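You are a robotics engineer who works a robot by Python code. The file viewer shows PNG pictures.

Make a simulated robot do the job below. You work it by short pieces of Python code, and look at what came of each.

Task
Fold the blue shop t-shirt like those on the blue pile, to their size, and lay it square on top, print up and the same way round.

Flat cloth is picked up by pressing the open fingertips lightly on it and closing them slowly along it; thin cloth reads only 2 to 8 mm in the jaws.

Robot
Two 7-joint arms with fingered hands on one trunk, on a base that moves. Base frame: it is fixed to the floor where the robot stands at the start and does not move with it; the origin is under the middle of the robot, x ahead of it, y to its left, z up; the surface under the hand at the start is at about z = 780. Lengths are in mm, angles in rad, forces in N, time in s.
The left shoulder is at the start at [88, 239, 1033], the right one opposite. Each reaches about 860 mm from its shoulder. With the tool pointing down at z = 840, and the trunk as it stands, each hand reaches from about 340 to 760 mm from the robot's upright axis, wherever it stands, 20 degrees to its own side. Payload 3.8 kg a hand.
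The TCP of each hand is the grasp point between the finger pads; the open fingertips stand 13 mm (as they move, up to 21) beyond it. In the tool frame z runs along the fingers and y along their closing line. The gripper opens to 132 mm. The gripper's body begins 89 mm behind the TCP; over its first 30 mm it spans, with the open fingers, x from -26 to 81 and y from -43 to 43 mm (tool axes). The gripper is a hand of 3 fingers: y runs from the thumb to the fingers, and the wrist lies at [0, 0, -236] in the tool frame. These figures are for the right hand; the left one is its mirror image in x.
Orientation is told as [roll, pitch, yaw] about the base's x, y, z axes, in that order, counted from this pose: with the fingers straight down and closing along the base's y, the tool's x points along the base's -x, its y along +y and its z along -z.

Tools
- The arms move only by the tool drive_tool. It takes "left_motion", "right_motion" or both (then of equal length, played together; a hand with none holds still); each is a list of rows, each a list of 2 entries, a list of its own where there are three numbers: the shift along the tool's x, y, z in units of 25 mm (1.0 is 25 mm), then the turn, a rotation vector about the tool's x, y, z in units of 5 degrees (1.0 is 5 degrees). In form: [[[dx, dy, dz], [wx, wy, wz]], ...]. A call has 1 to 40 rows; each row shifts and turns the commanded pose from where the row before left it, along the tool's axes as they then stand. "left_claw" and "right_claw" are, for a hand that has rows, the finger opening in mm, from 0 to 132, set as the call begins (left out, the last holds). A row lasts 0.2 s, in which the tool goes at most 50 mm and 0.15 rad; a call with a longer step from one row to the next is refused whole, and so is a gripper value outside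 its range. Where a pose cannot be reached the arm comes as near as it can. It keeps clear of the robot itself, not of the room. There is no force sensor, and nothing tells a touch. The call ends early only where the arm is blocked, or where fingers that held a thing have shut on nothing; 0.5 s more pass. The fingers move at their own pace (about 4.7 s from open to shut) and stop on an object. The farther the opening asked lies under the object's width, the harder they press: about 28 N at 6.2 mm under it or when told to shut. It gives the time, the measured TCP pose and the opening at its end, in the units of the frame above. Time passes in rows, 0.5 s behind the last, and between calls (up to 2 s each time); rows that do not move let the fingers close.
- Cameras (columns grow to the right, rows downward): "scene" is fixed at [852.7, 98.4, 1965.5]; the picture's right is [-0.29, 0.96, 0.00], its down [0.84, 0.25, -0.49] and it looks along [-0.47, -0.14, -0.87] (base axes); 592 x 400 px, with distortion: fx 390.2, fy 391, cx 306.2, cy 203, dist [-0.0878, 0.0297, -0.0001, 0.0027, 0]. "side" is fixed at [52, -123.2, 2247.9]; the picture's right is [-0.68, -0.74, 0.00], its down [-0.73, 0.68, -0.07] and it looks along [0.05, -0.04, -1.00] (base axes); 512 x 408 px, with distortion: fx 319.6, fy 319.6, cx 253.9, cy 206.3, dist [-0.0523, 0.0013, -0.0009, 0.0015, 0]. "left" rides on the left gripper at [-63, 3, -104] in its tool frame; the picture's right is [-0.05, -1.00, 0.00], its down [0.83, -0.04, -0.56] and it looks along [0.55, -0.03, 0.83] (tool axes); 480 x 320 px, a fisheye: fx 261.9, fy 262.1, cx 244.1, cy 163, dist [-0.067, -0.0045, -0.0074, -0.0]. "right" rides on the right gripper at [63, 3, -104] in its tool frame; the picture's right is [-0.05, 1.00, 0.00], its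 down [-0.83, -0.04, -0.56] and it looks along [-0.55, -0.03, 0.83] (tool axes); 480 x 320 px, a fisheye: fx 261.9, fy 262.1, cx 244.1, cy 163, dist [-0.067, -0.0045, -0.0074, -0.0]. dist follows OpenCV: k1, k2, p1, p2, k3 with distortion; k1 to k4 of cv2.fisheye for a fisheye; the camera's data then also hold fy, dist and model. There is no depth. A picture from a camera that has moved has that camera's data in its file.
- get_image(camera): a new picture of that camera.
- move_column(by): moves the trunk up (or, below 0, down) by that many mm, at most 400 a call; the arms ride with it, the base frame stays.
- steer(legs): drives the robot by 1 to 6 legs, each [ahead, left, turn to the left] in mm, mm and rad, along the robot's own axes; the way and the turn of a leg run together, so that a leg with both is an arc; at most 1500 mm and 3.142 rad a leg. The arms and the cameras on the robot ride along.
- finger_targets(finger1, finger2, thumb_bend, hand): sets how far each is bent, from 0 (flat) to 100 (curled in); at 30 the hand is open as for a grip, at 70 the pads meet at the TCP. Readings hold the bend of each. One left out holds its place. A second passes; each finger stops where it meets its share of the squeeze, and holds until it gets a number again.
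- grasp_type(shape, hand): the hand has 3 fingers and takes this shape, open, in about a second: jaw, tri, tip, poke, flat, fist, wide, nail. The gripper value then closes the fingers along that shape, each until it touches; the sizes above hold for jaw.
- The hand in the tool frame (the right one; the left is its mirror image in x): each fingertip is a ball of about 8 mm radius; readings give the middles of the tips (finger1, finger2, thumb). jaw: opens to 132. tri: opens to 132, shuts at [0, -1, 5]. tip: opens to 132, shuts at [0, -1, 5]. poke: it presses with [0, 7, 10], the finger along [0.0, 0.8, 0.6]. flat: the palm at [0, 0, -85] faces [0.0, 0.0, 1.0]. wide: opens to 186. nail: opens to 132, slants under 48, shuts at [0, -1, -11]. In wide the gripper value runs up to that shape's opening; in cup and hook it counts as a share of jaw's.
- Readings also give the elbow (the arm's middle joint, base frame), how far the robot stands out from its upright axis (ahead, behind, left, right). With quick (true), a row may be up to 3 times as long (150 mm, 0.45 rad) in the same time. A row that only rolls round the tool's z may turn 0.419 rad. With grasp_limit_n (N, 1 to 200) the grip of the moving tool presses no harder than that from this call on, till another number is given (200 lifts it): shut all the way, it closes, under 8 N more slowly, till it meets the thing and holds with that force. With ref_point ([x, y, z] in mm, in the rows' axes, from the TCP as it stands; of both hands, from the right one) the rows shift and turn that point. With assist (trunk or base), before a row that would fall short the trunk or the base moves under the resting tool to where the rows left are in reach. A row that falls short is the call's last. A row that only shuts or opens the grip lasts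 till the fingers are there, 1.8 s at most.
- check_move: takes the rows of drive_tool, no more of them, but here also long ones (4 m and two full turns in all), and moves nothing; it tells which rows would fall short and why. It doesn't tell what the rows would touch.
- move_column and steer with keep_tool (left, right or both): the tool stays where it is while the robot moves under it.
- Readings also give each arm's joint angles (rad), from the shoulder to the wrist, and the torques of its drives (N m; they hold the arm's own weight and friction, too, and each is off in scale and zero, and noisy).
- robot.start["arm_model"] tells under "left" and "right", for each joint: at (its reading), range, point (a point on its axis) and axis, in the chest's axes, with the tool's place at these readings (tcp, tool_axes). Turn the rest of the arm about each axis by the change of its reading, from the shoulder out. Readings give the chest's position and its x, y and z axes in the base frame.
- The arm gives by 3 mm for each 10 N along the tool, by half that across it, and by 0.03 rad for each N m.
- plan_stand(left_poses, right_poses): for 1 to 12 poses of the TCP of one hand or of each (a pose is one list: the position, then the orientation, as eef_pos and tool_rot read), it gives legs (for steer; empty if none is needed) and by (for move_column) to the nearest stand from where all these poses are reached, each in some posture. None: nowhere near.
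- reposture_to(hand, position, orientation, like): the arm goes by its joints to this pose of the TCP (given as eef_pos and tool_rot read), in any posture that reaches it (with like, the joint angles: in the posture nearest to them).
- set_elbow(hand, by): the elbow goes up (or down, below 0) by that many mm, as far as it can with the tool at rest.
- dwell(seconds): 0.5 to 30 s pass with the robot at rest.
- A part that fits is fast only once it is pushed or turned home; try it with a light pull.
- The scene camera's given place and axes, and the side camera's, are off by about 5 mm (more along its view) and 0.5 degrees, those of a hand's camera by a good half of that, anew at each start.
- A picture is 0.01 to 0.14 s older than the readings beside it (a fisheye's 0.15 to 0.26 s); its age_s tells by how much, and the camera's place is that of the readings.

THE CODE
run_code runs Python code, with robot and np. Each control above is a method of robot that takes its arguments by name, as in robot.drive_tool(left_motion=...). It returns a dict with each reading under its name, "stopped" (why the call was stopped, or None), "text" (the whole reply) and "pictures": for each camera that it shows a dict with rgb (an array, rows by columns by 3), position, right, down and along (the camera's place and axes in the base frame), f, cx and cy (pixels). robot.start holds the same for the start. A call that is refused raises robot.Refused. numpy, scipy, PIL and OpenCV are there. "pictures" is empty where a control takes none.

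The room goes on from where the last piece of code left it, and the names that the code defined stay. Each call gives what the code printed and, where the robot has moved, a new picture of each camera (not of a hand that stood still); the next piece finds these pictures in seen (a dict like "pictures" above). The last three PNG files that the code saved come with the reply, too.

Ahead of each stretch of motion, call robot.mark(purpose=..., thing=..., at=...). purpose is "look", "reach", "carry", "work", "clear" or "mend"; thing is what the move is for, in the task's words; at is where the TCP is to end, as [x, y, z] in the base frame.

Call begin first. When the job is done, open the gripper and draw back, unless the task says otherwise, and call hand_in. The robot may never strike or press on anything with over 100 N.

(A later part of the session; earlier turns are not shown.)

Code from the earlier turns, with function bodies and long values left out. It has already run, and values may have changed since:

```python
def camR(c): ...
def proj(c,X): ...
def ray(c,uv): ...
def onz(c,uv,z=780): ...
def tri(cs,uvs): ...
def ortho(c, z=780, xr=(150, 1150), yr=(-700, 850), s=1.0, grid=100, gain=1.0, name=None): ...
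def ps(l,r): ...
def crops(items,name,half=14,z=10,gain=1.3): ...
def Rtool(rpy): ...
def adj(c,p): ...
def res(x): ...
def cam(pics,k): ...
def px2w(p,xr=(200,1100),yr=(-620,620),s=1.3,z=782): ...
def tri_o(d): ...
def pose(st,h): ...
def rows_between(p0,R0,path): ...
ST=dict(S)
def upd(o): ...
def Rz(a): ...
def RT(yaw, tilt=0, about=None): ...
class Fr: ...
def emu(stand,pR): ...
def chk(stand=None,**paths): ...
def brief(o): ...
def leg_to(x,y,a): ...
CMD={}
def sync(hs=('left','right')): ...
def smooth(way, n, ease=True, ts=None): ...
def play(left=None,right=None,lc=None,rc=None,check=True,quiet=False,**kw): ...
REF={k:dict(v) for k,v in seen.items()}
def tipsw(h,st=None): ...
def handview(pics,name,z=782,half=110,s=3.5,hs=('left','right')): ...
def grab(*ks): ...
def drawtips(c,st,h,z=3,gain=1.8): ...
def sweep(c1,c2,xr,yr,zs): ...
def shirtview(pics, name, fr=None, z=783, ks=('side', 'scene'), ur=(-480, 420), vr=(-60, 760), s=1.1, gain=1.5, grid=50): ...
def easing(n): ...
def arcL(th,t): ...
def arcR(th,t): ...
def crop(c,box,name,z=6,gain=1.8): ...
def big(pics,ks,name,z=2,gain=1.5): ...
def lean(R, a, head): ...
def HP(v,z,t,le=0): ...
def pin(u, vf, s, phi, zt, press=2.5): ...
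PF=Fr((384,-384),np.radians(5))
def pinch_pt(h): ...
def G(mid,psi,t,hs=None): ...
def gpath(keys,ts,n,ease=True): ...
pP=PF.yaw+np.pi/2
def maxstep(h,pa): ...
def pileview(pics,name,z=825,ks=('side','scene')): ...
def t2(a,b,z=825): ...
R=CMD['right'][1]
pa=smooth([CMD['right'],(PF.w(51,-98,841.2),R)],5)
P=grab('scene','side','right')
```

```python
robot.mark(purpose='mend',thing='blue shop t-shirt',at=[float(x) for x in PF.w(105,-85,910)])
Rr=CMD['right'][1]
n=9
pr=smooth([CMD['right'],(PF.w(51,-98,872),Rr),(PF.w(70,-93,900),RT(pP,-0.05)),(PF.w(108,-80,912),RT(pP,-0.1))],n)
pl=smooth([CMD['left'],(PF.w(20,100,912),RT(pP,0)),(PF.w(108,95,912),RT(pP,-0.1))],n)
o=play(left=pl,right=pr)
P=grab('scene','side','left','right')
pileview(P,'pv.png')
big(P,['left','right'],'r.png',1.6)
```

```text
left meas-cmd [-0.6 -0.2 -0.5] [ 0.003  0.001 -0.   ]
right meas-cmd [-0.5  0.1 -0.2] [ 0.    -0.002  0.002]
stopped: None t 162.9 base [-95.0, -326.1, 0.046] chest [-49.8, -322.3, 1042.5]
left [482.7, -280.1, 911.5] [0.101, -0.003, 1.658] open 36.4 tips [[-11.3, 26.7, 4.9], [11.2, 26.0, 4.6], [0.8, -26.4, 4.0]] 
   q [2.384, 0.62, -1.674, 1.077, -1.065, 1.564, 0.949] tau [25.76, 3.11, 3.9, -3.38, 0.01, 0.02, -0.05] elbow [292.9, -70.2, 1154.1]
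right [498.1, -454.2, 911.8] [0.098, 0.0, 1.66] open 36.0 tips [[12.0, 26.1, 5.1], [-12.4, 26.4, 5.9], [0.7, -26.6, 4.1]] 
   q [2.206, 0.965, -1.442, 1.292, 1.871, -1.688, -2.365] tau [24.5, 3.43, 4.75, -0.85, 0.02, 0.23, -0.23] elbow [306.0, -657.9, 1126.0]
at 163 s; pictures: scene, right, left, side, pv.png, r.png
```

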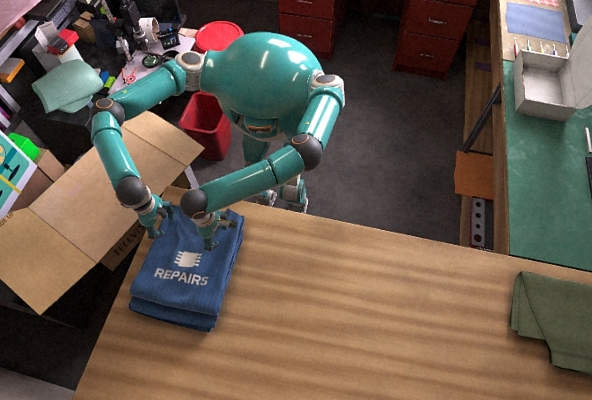

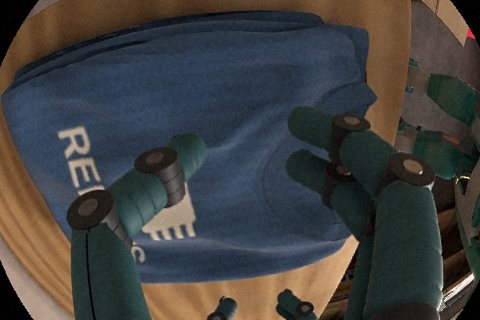

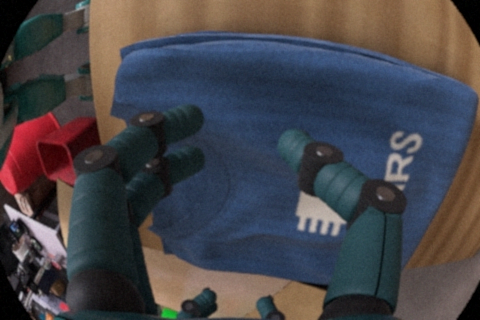

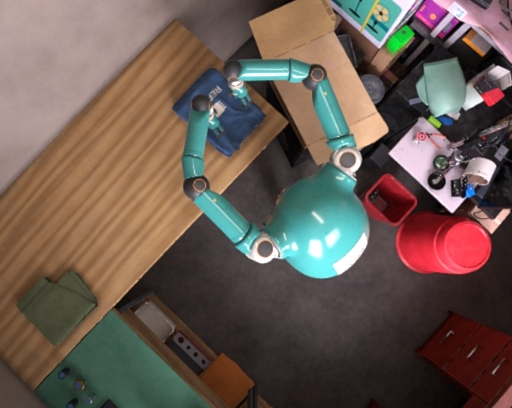

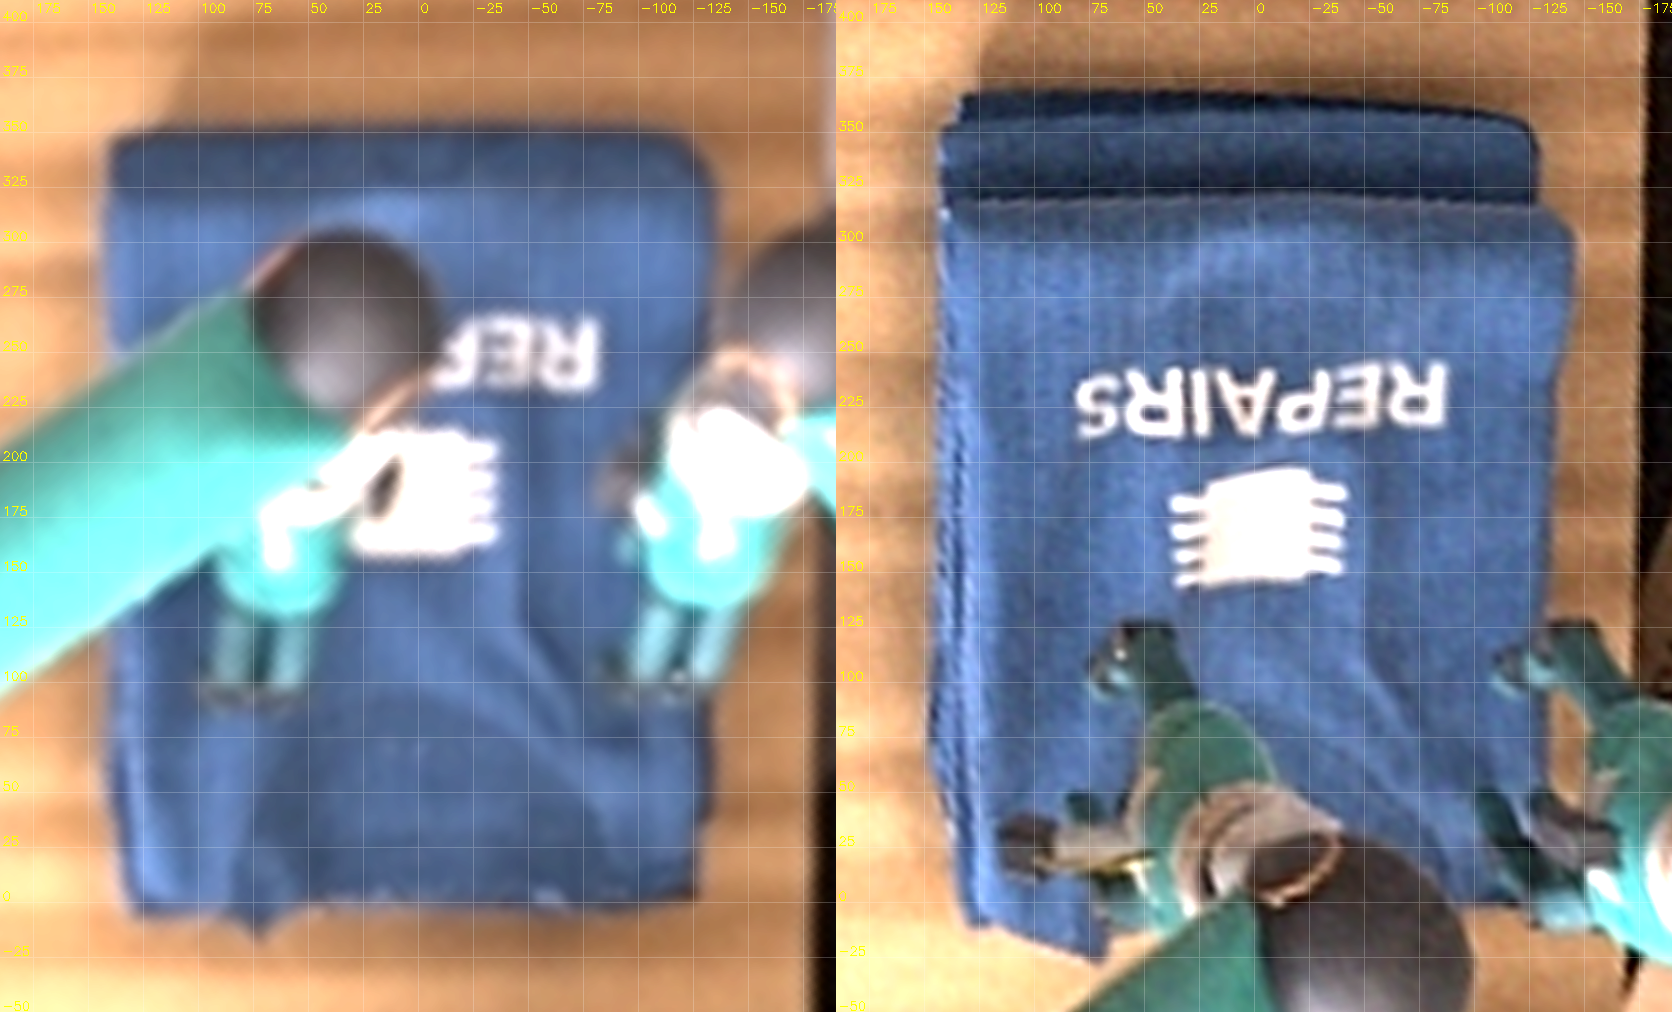

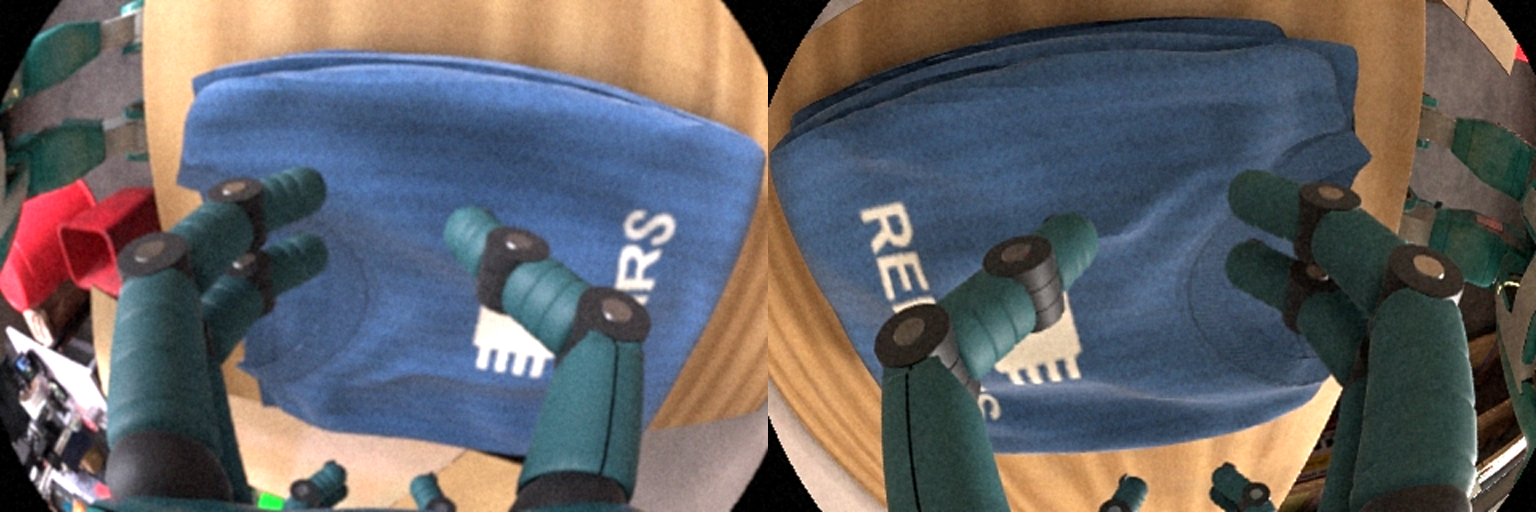

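```python
robot.mark(purpose='reach',thing='blue shop t-shirt',at=[float(x) for x in PF.w(305,-85,910)])
leg=leg_to(100,-318,0.046); print(leg)
o=upd(robot.steer(legs=[leg])); sync(); brief(o)
print(o['text'][:400])
for h in ('left','right'): print(h,np.round(PF.l(CMD[h][0]),1))
P=grab('scene','side','left','right')
pileview(P,'pv.png')
big(P,['left','right'],'r.png',1.6)
```

```text
[195.16619498706595, -0.8754052036381326, 0.0]
stopped: None t 164.8 base [90.9, -316.2, 0.046] chest [141.4, -313.9, 1042.5]
left [674.1, -272.4, 910.8] [0.103, -0.002, 1.656] open 36.4 tips [[-11.3, 26.7, 4.9], [11.2, 26.0, 4.6], [0.8, -26.4, 4.0]] 
   q [2.384, 0.62, -1.672, 1.073, -1.063, 1.566, 0.946] tau [25.09, 2.98, 3.86, -3.81, 0.1, 0.09, -0.09] elbow [484.0, -62.0, 1154.1]
right [688.7, -446.5, 911.2] [0.098, 0.002, 1.658] open 36.0 tips [[12.0, 26.1, 5.1], [-12.4, 26.4, 5.9], [0.7, -26.6, 4.1]] 
   q [2.204, 0.967, -1.442, 1.293, 1.869, -1.688, -2.363] tau [24.88, 4.05, 4.67, -0.43, 0.13, 0.2, -0.17] elbow [496.1, -651.0, 1126.0]
time_s: 164.8
left_eef_pos: [674.1, -272.4, 910.8]
left_tool_rot: [0.103, -0.002, 1.656]
left_opening: 36.4
left_shape: jaw
left_bend: [59.0, 59.0, 59.0]
left_fingertips: [[-11.3, 26.7, 4.9], [11.2, 26.0, 4.6], [0.8, -26.4, 4.0]]
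left_joint angles: [2.384, 0.62, -1.672, 1.073, -1.063, 1.566, 0.946]
left_joint torques: [25.09, 2.98, 3.86, -3.81, 0.1, 0.09, -0.09]
left_elbow: [484.0, -62.0, 1154.1]

left [298.7  85.9]
right [298.1 -88.8]
at 165 s; pictures: scene, right, left, side, pv.png, r.png
```

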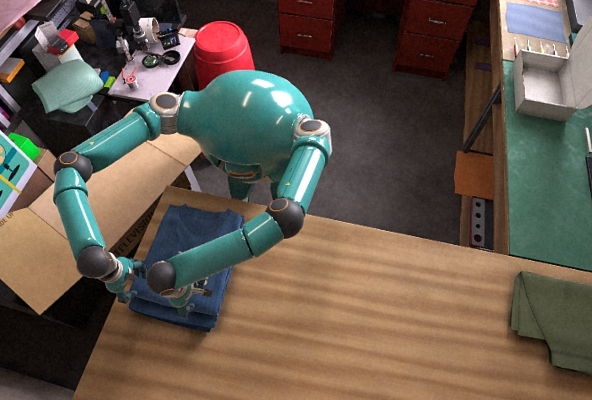

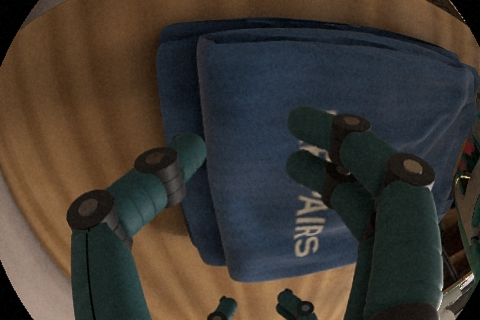

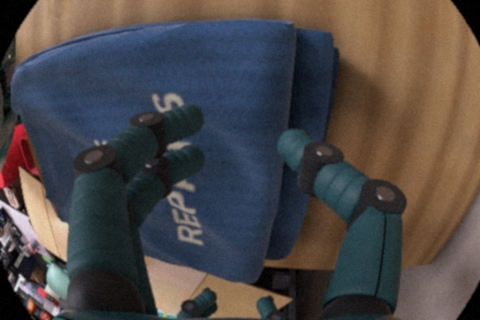

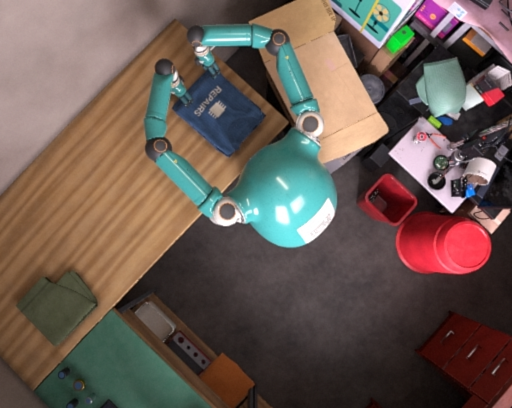

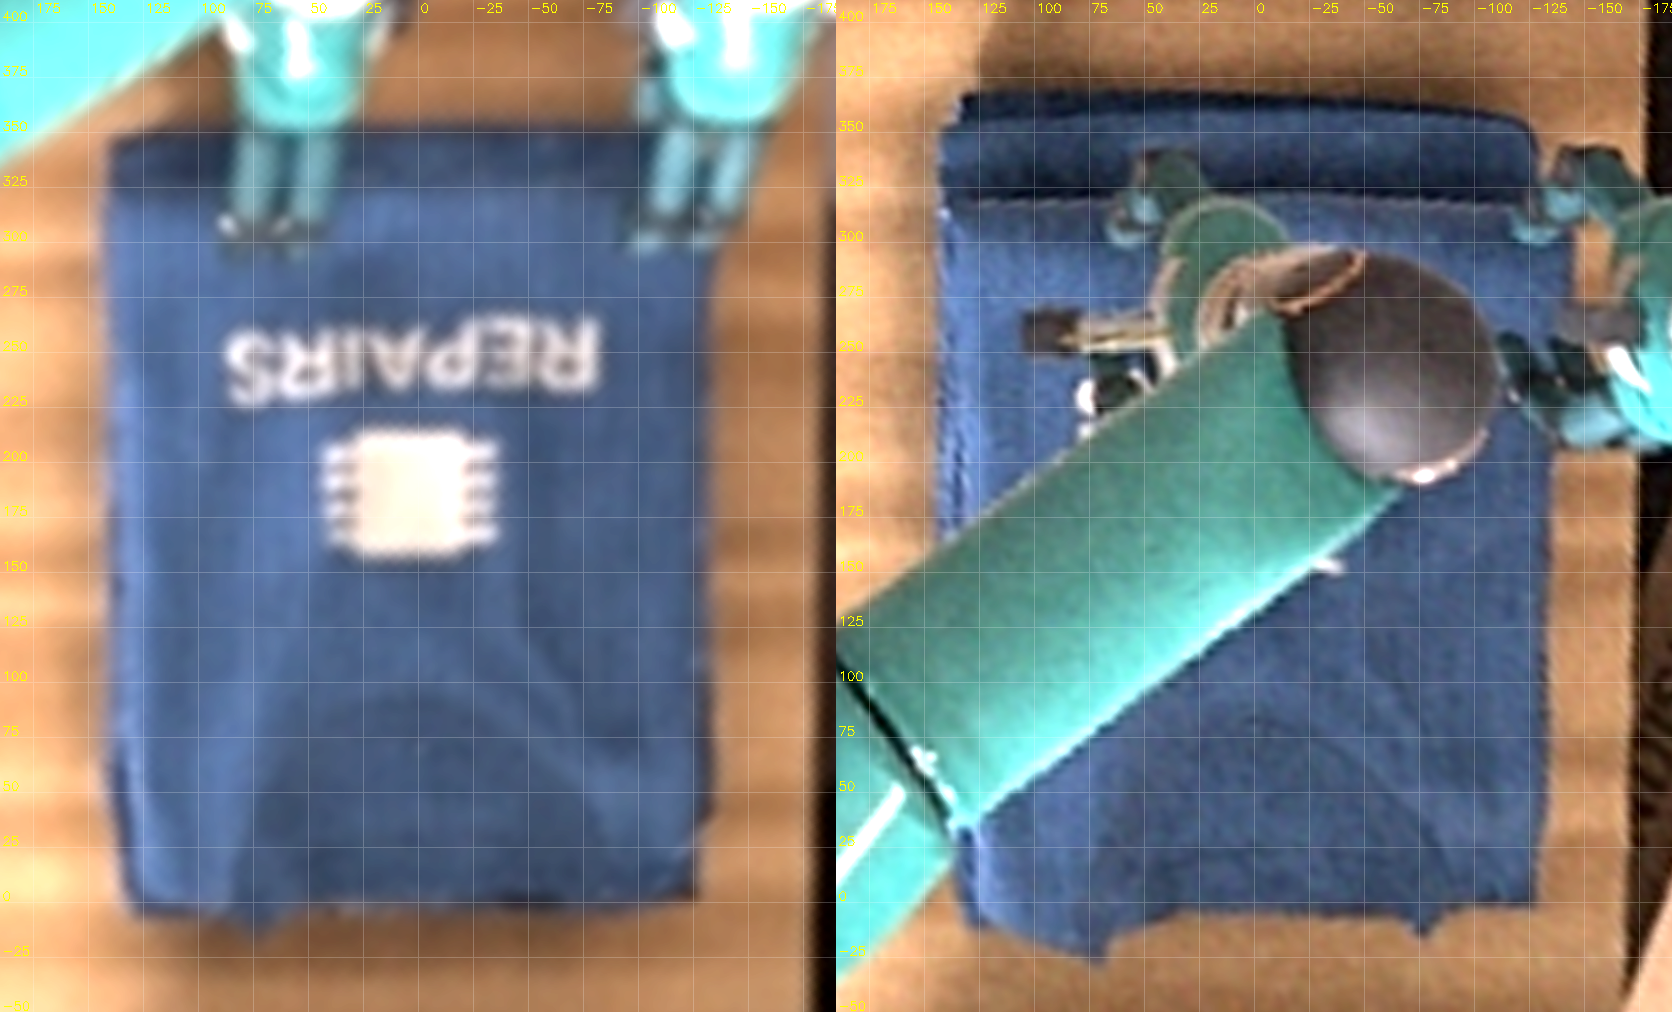

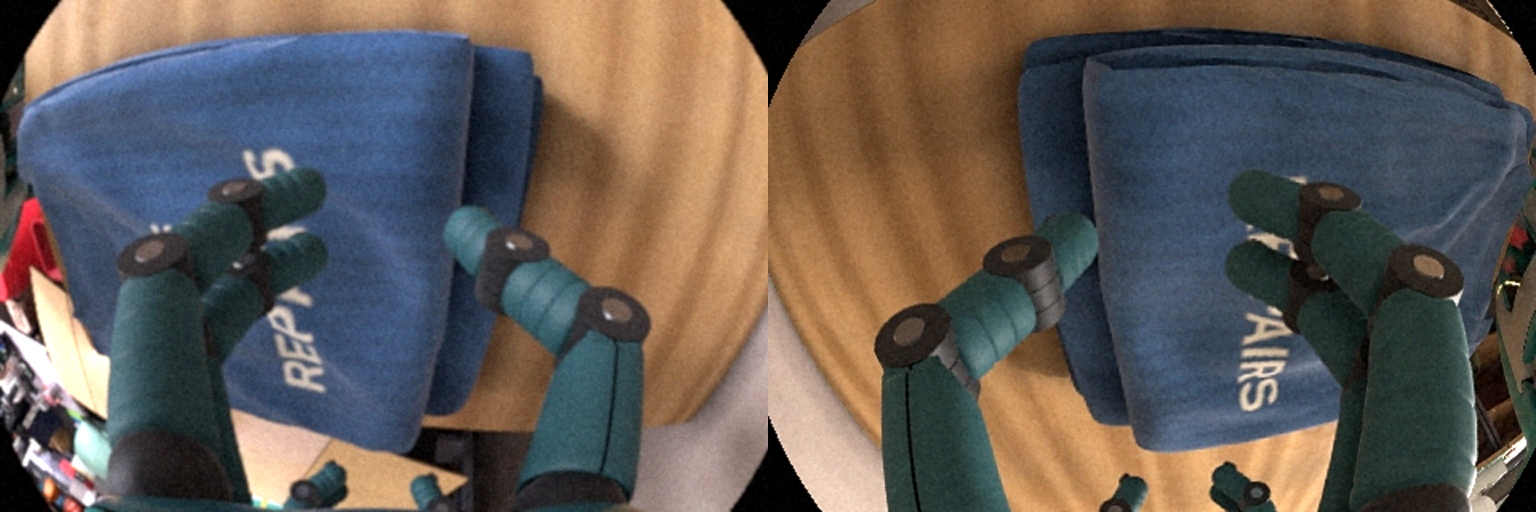

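```python
shirtview(P,'h1.png',fr=PF,ur=(200,400),vr=(-170,170),s=2.4,z=835,gain=1.7,grid=20,ks=('left','right'))
shirtview(P,'h2.png',fr=PF,ur=(200,400),vr=(-170,170),s=2.4,z=816,gain=1.7,grid=20,ks=('left','right'))
for h in ('left','right'): print([np.round(PF.l(t),1) for t in tipsw(h)], tipsw(h))
```

```text
[array([271.7,  97.3]), array([272.4,  74.7]), array([324.6,  85.1])] [[ 646.17387174 -263.43979143  908.69381327]
 [ 648.81316811 -285.7966963   908.87525032]
 [ 699.92198411 -270.98400849  904.10521808]]
[array([ 271.6, -100.8]), array([271.2, -76.4]), array([324.2, -89.5])] [[ 663.37238289 -460.76508759  908.70218341]
 [ 660.87204361 -436.49219965  907.88657647]
 [ 714.73427482 -444.94002878  904.51845643]]
at 165 s; pictures: h1.png, h2.png
```

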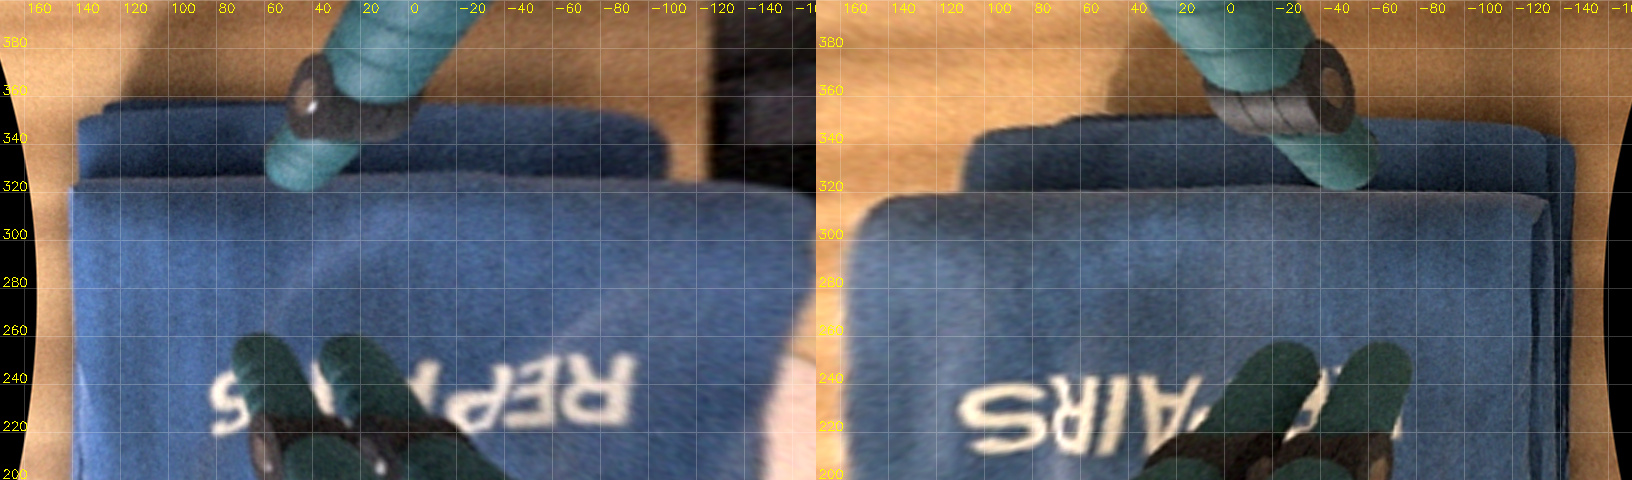

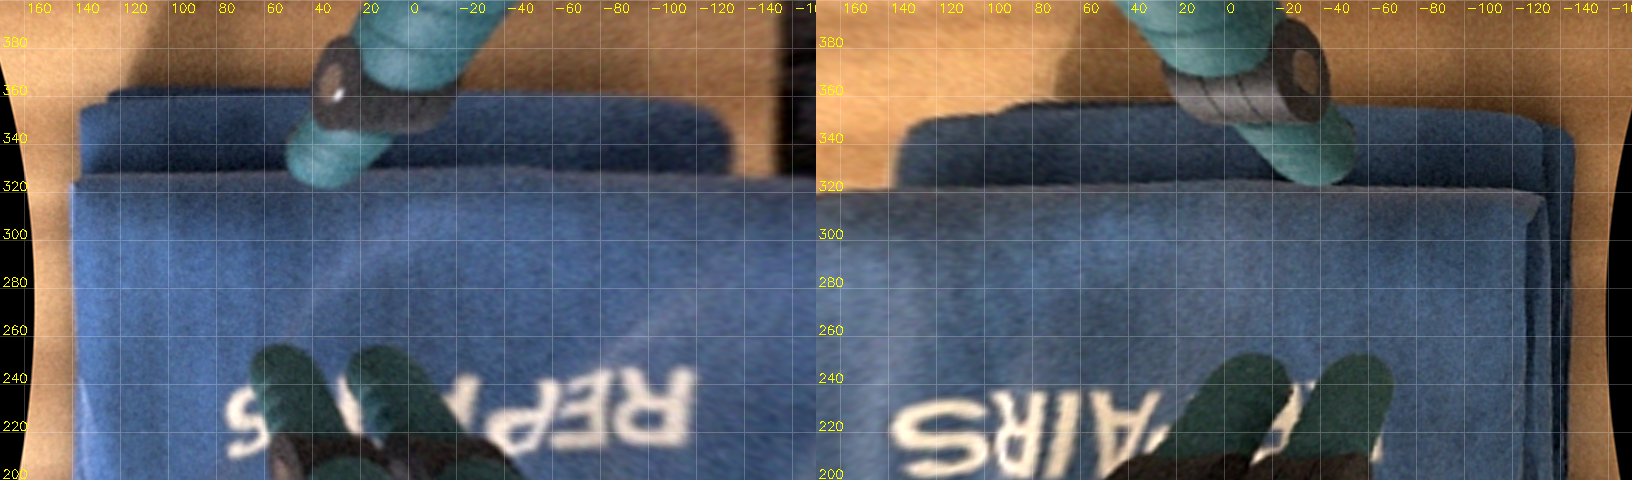

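```python
tl=-0.17
Rg=RT(pP,tl)
gL=np.array([314.5,82]); gR=np.array([309.0,-82])
print(chk(None,left=[(PF.w(*gL,834),Rg),(PF.w(gL[0]+20,82,845),Rg),(PF.w(gL[0]+40,82,850),RT(pP,-0.12))],right=[(PF.w(*gR,834),Rg),(PF.w(gR[0]+20,-82,845),Rg),(PF.w(gR[0]+40,-82,850),RT(pP,-0.12))])[:600])
robot.mark(purpose='reach',thing='blue shop t-shirt',at=[float(x) for x in PF.w(*gR,836)])
n=9
pl=smooth([CMD['left'],(PF.w(gL[0]+1,gL[1],878),Rg),(PF.w(*gL,836),Rg)],n)
pr=smooth([CMD['right'],(PF.w(gR[0]+1,gR[1],878),Rg),(PF.w(*gR,836),Rg)],n)
o=play(left=pl,right=pr)
P=grab('scene','side','left','right')
big(P,['left','right'],'r.png',1.8)
for h in ('left','right'): print([np.round(np.r_[PF.l(t),t[2]],1) for t in tipsw(h)])
```

```text
every row is in reach
left meas-cmd [ 0.3 -0.3  2.6] [-0.003 -0.004 -0.   ]
right meas-cmd [ 0.2 -0.1  1.5] [-0.001 -0.006 -0.   ]
stopped: None t 167.1 base [91.4, -316.1, 0.046] chest [141.0, -313.9, 1042.6]
left [690.5, -275.2, 838.6] [0.166, 0.003, 1.658] open 36.8 tips [[-11.3, 26.7, 4.9], [11.2, 26.0, 4.6], [0.8, -26.4, 4.0]] 
   q [2.248, 0.508, -1.686, 0.887, -1.079, 1.539, 0.84] tau [21.88, 2.03, 2.84, -2.92, -0.03, 0.01, -0.08] elbow [497.0, -86.1, 1103.0]
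right [699.2, -438.9, 837.5] [0.164, 0.002, 1.658] open 36.0 tips [[12.0, 26.1, 5.1], [-12.4, 26.4, 5.9], [0.7, -26.6, 4.1]] 
   q [2.08, 0.864, -1.447, 1.168, 1.827, -1.639, -2.426] tau [24.48, 4.65, 4.3, -0.1, 0.09, 0.29, -0.22] elbow [510.9, -629.1, 1083.0]
[array([287.7,  93. , 838.1]), array([288.4,  70.5, 838.4]), array([340.2,  80.8, 830.3])]
[array([282.6, -94.2, 836.8]), array([282.2, -69.8, 836. ]), array([334.8, -82.9, 829.1])]
at 167 s; pictures: scene, right, left, side, r.png
```

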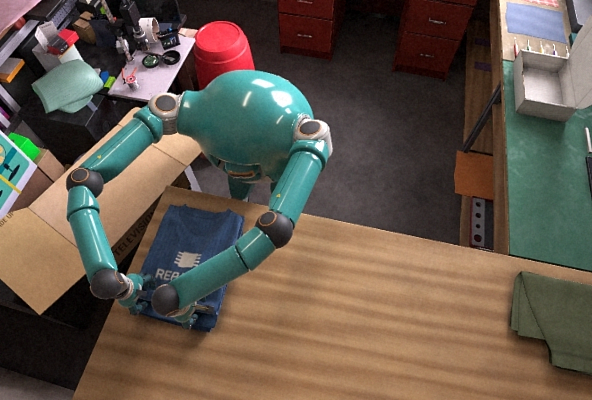

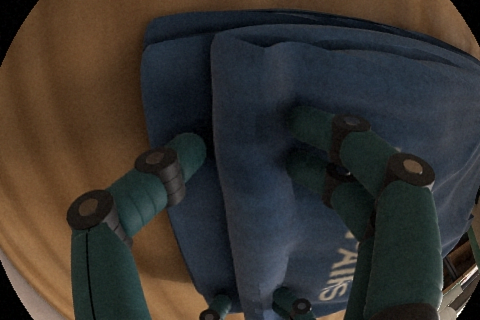

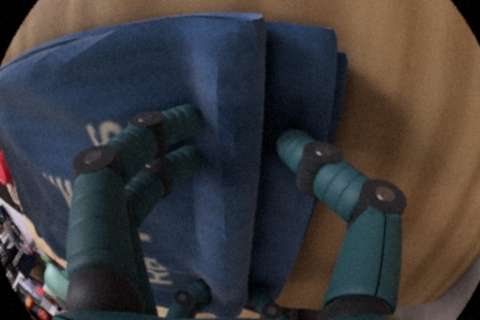

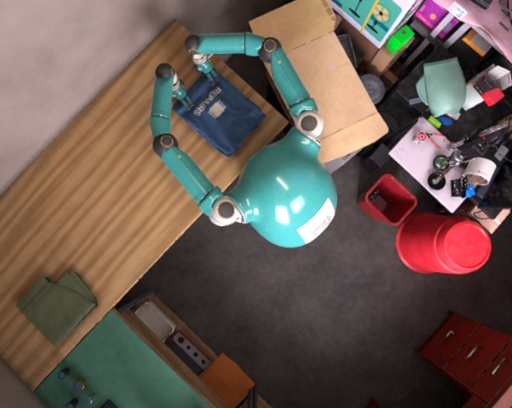

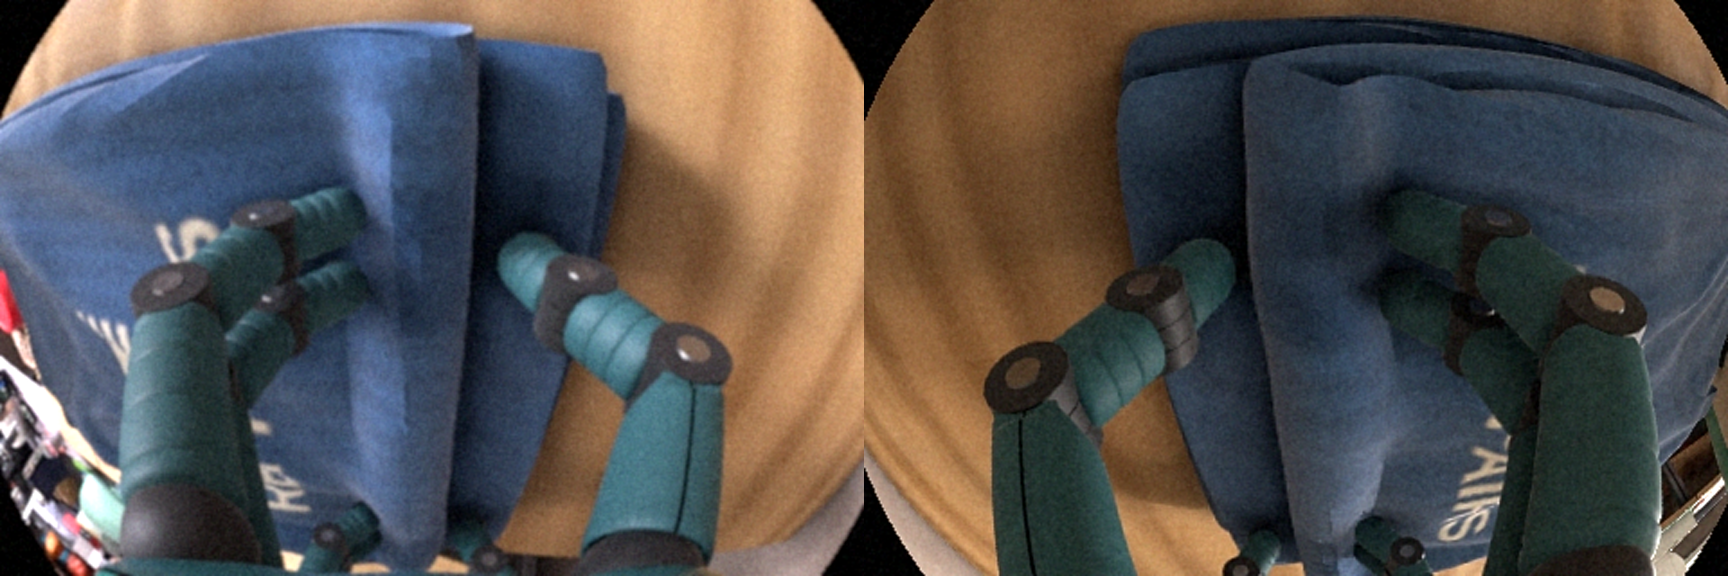

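```python
robot.mark(purpose='work',thing='blue shop t-shirt',at=[float(x) for x in PF.w(gR[0]-13,gR[1],837)])
d=[2.8,5.6,8.4,11.2,13,13,13]
pl=[(PF.w(gL[0]-x,gL[1],836+x*0.13),Rg) for x in d]
pr=[(PF.w(gR[0]-x,gR[1],836+x*0.07),Rg) for x in d]
o=play(left=pl,right=pr,lc=0,rc=0)
P=grab('scene','side','left','right')
big(P,['left','right'],'r.png',1.8)
for h in ('left','right'): print([np.round(np.r_[PF.l(t),t[2]],1) for t in tipsw(h)])
pileview(P,'pv.png')
```

```text
left meas-cmd [-0.8 -0.7  4.4] [-0.003 -0.002 -0.002]
right meas-cmd [-1.1 -0.   2.8] [ 0.    -0.004  0.002]
stopped: None t 169.0 base [91.3, -316.1, 0.046] chest [140.0, -313.9, 1043.3]
left [676.4, -276.7, 842.1] [0.168, 0.003, 1.656] open 11.9 tips [[-12.2, 12.7, 6.3], [12.0, 13.3, 6.7], [0.3, -20.6, 4.6]] 
   q [2.258, 0.548, -1.682, 0.988, -1.077, 1.518, 0.895] tau [20.4, 2.55, 2.41, -2.84, -0.31, -0.11, -0.11] elbow [496.0, -74.0, 1110.0]
right [684.9, -439.9, 839.7] [0.166, 0.0, 1.66] open 3.5 tips [[12.0, 9.1, 6.7], [-11.7, 10.8, 6.4], [-0.4, -15.8, 5.2]] 
   q [2.091, 0.902, -1.47, 1.255, 1.85, -1.618, -2.382] tau [22.34, 4.16, 3.58, -0.71, -0.31, 0.76, -0.19] elbow [506.1, -639.9, 1089.1]
[array([287.1,  93.6, 838. ]), array([286.4,  69.4, 837.8]), array([320.2,  81. , 834.1])]
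[array([284.8, -93.9, 834.6]), array([283.2, -70.2, 835.2]), array([309.6, -81.5, 832. ])]
at 169 s; pictures: scene, right, left, side, r.png, pv.png
```

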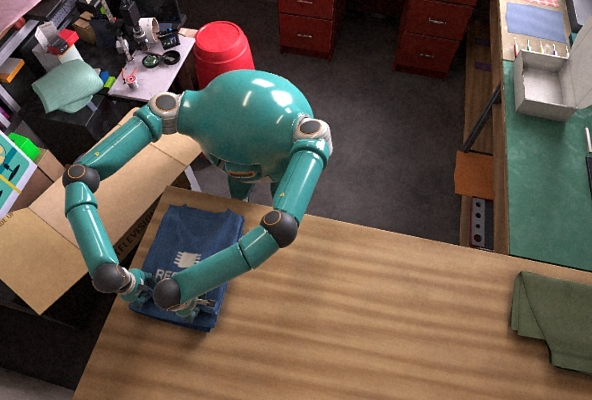

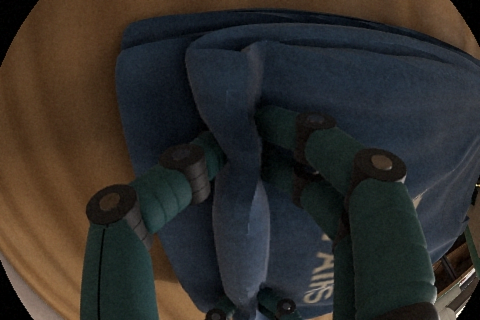

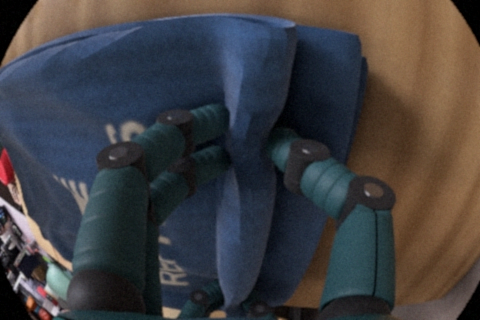

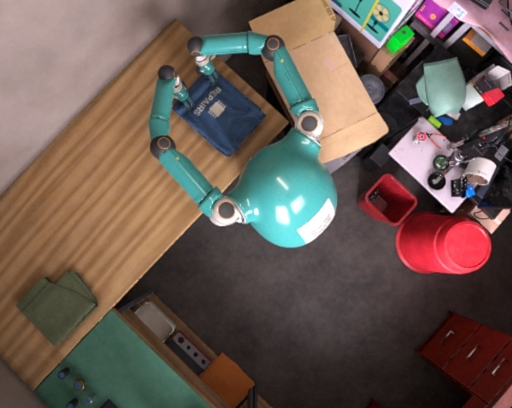

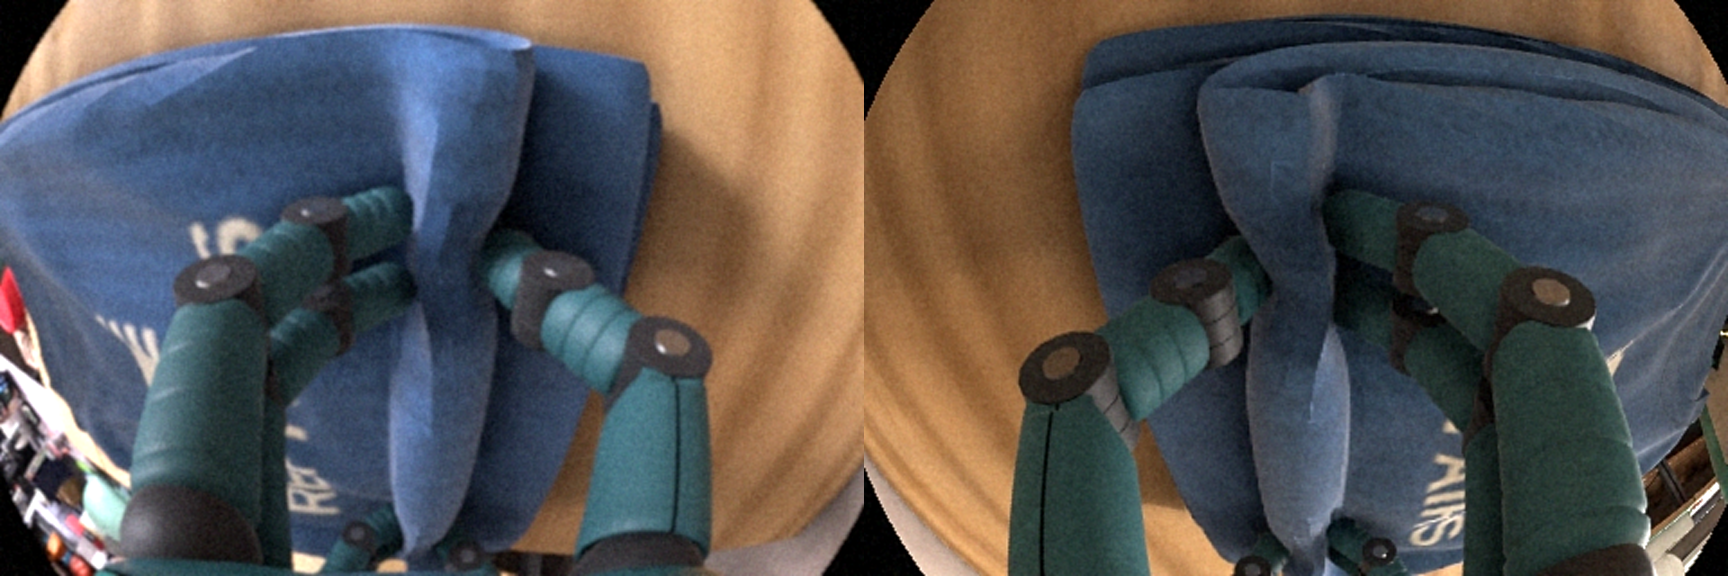

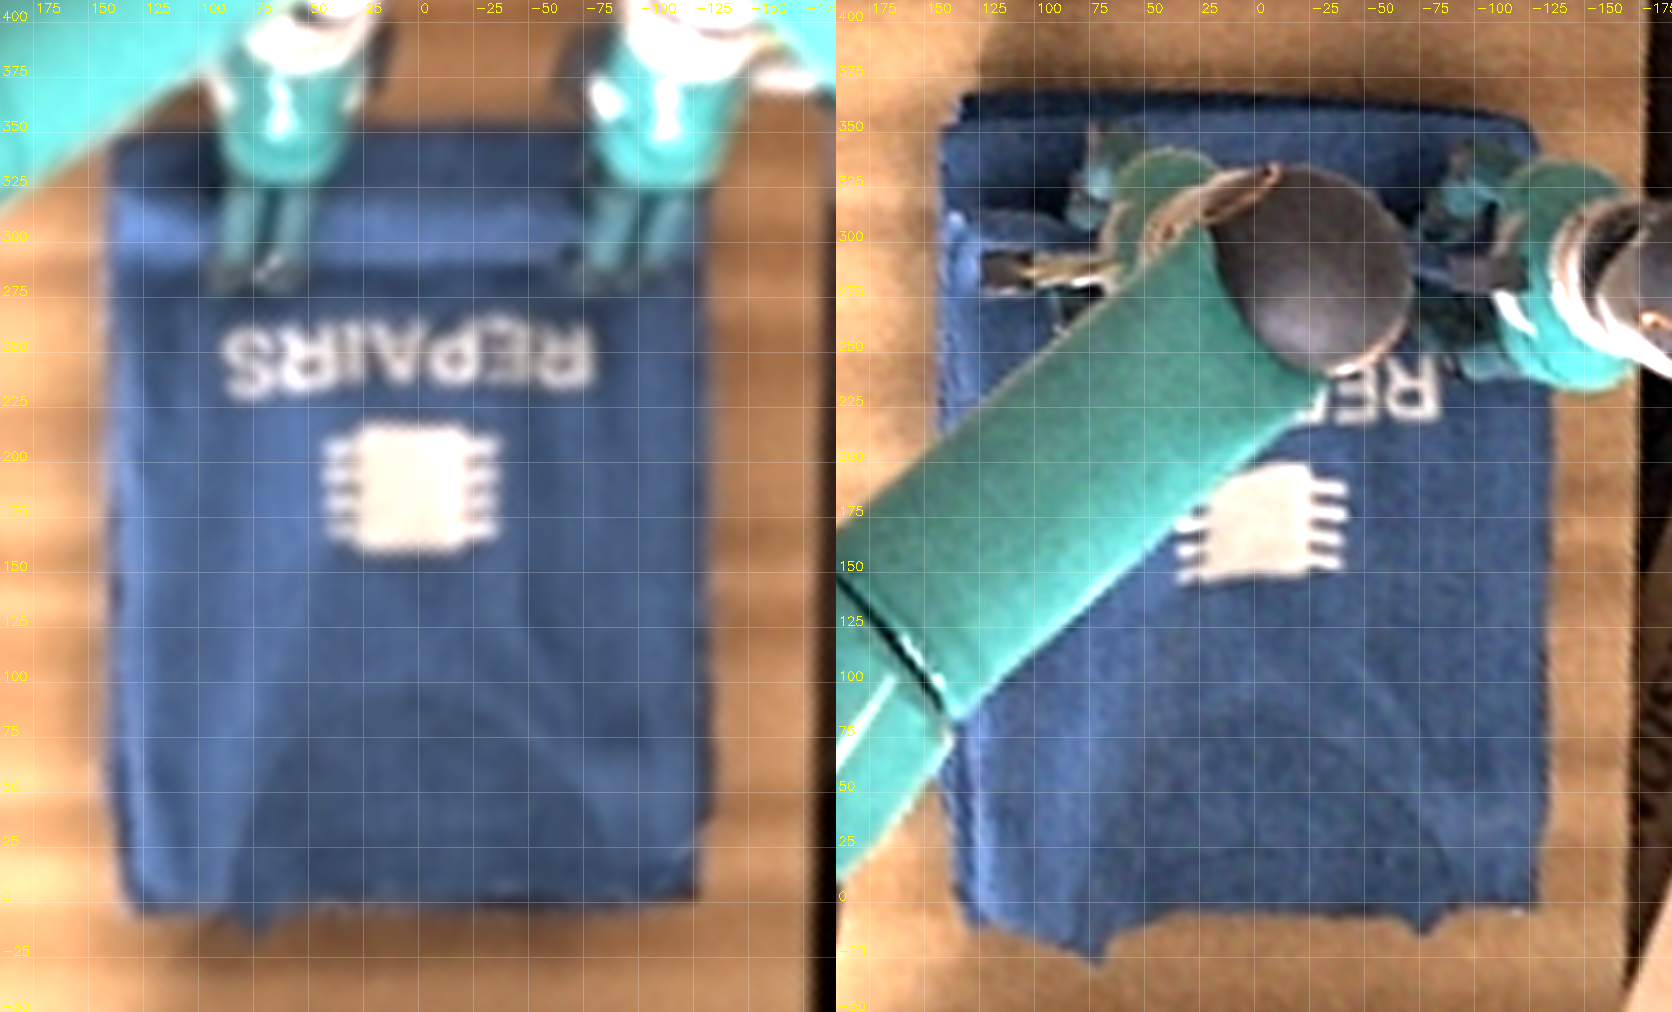

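```python
uL=gL[0]-13; uR=gR[0]-13
robot.mark(purpose='carry',thing='blue shop t-shirt',at=[float(x) for x in PF.w(uR+30,gR[1],850)])
n=8
pl=smooth([CMD['left'],(PF.w(uL+3,gL[1]+0.5,849),Rg),(PF.w(uL+15,gL[1]+1,853),Rg),(PF.w(uL+31,gL[1]+1,852),Rg)],n)
pr=smooth([CMD['right'],(PF.w(uR+3,gR[1]-0.5,847),Rg),(PF.w(uR+14,gR[1]-1,851),Rg),(PF.w(uR+29,gR[1]-1,850),Rg)],n)
o=play(left=pl,right=pr)
P=grab('scene','side','left','right')
big(P,['left','right'],'r.png',1.8)
pileview(P,'pv.png')
```

```text
left meas-cmd [-0.2  0.4  0.9] [-0.002 -0.001 -0.   ]
right meas-cmd [-0.3  0.2  0.5] [ 0.    -0.003  0.002]
stopped: None t 170.9 base [91.4, -316.1, 0.046] chest [141.1, -313.7, 1043.1]
left [707.8, -271.9, 852.9] [0.169, 0.002, 1.658] open 11.5 tips [[-12.8, 6.0, 3.9], [13.0, 8.7, 3.9], [0.5, -12.5, 1.5]] 
   q [2.251, 0.445, -1.676, 0.71, -1.077, 1.611, 0.747] tau [26.77, 3.3, 2.96, -3.48, -0.2, 0.15, -0.08] elbow [496.1, -106.9, 1100.0]
right [714.7, -438.2, 850.5] [0.167, 0.0, 1.66] open 4.5 tips [[12.1, 7.9, 4.1], [-11.9, 9.0, 4.5], [-0.9, -11.7, 3.7]] 
   q [2.107, 0.819, -1.456, 1.051, 1.84, -1.67, -2.491] tau [27.77, 4.65, 4.42, -0.61, -0.19, 0.05, -0.23] elbow [514.0, -612.9, 1087.9]
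at 171 s; pictures: scene, right, left, side, r.png, pv.png
```

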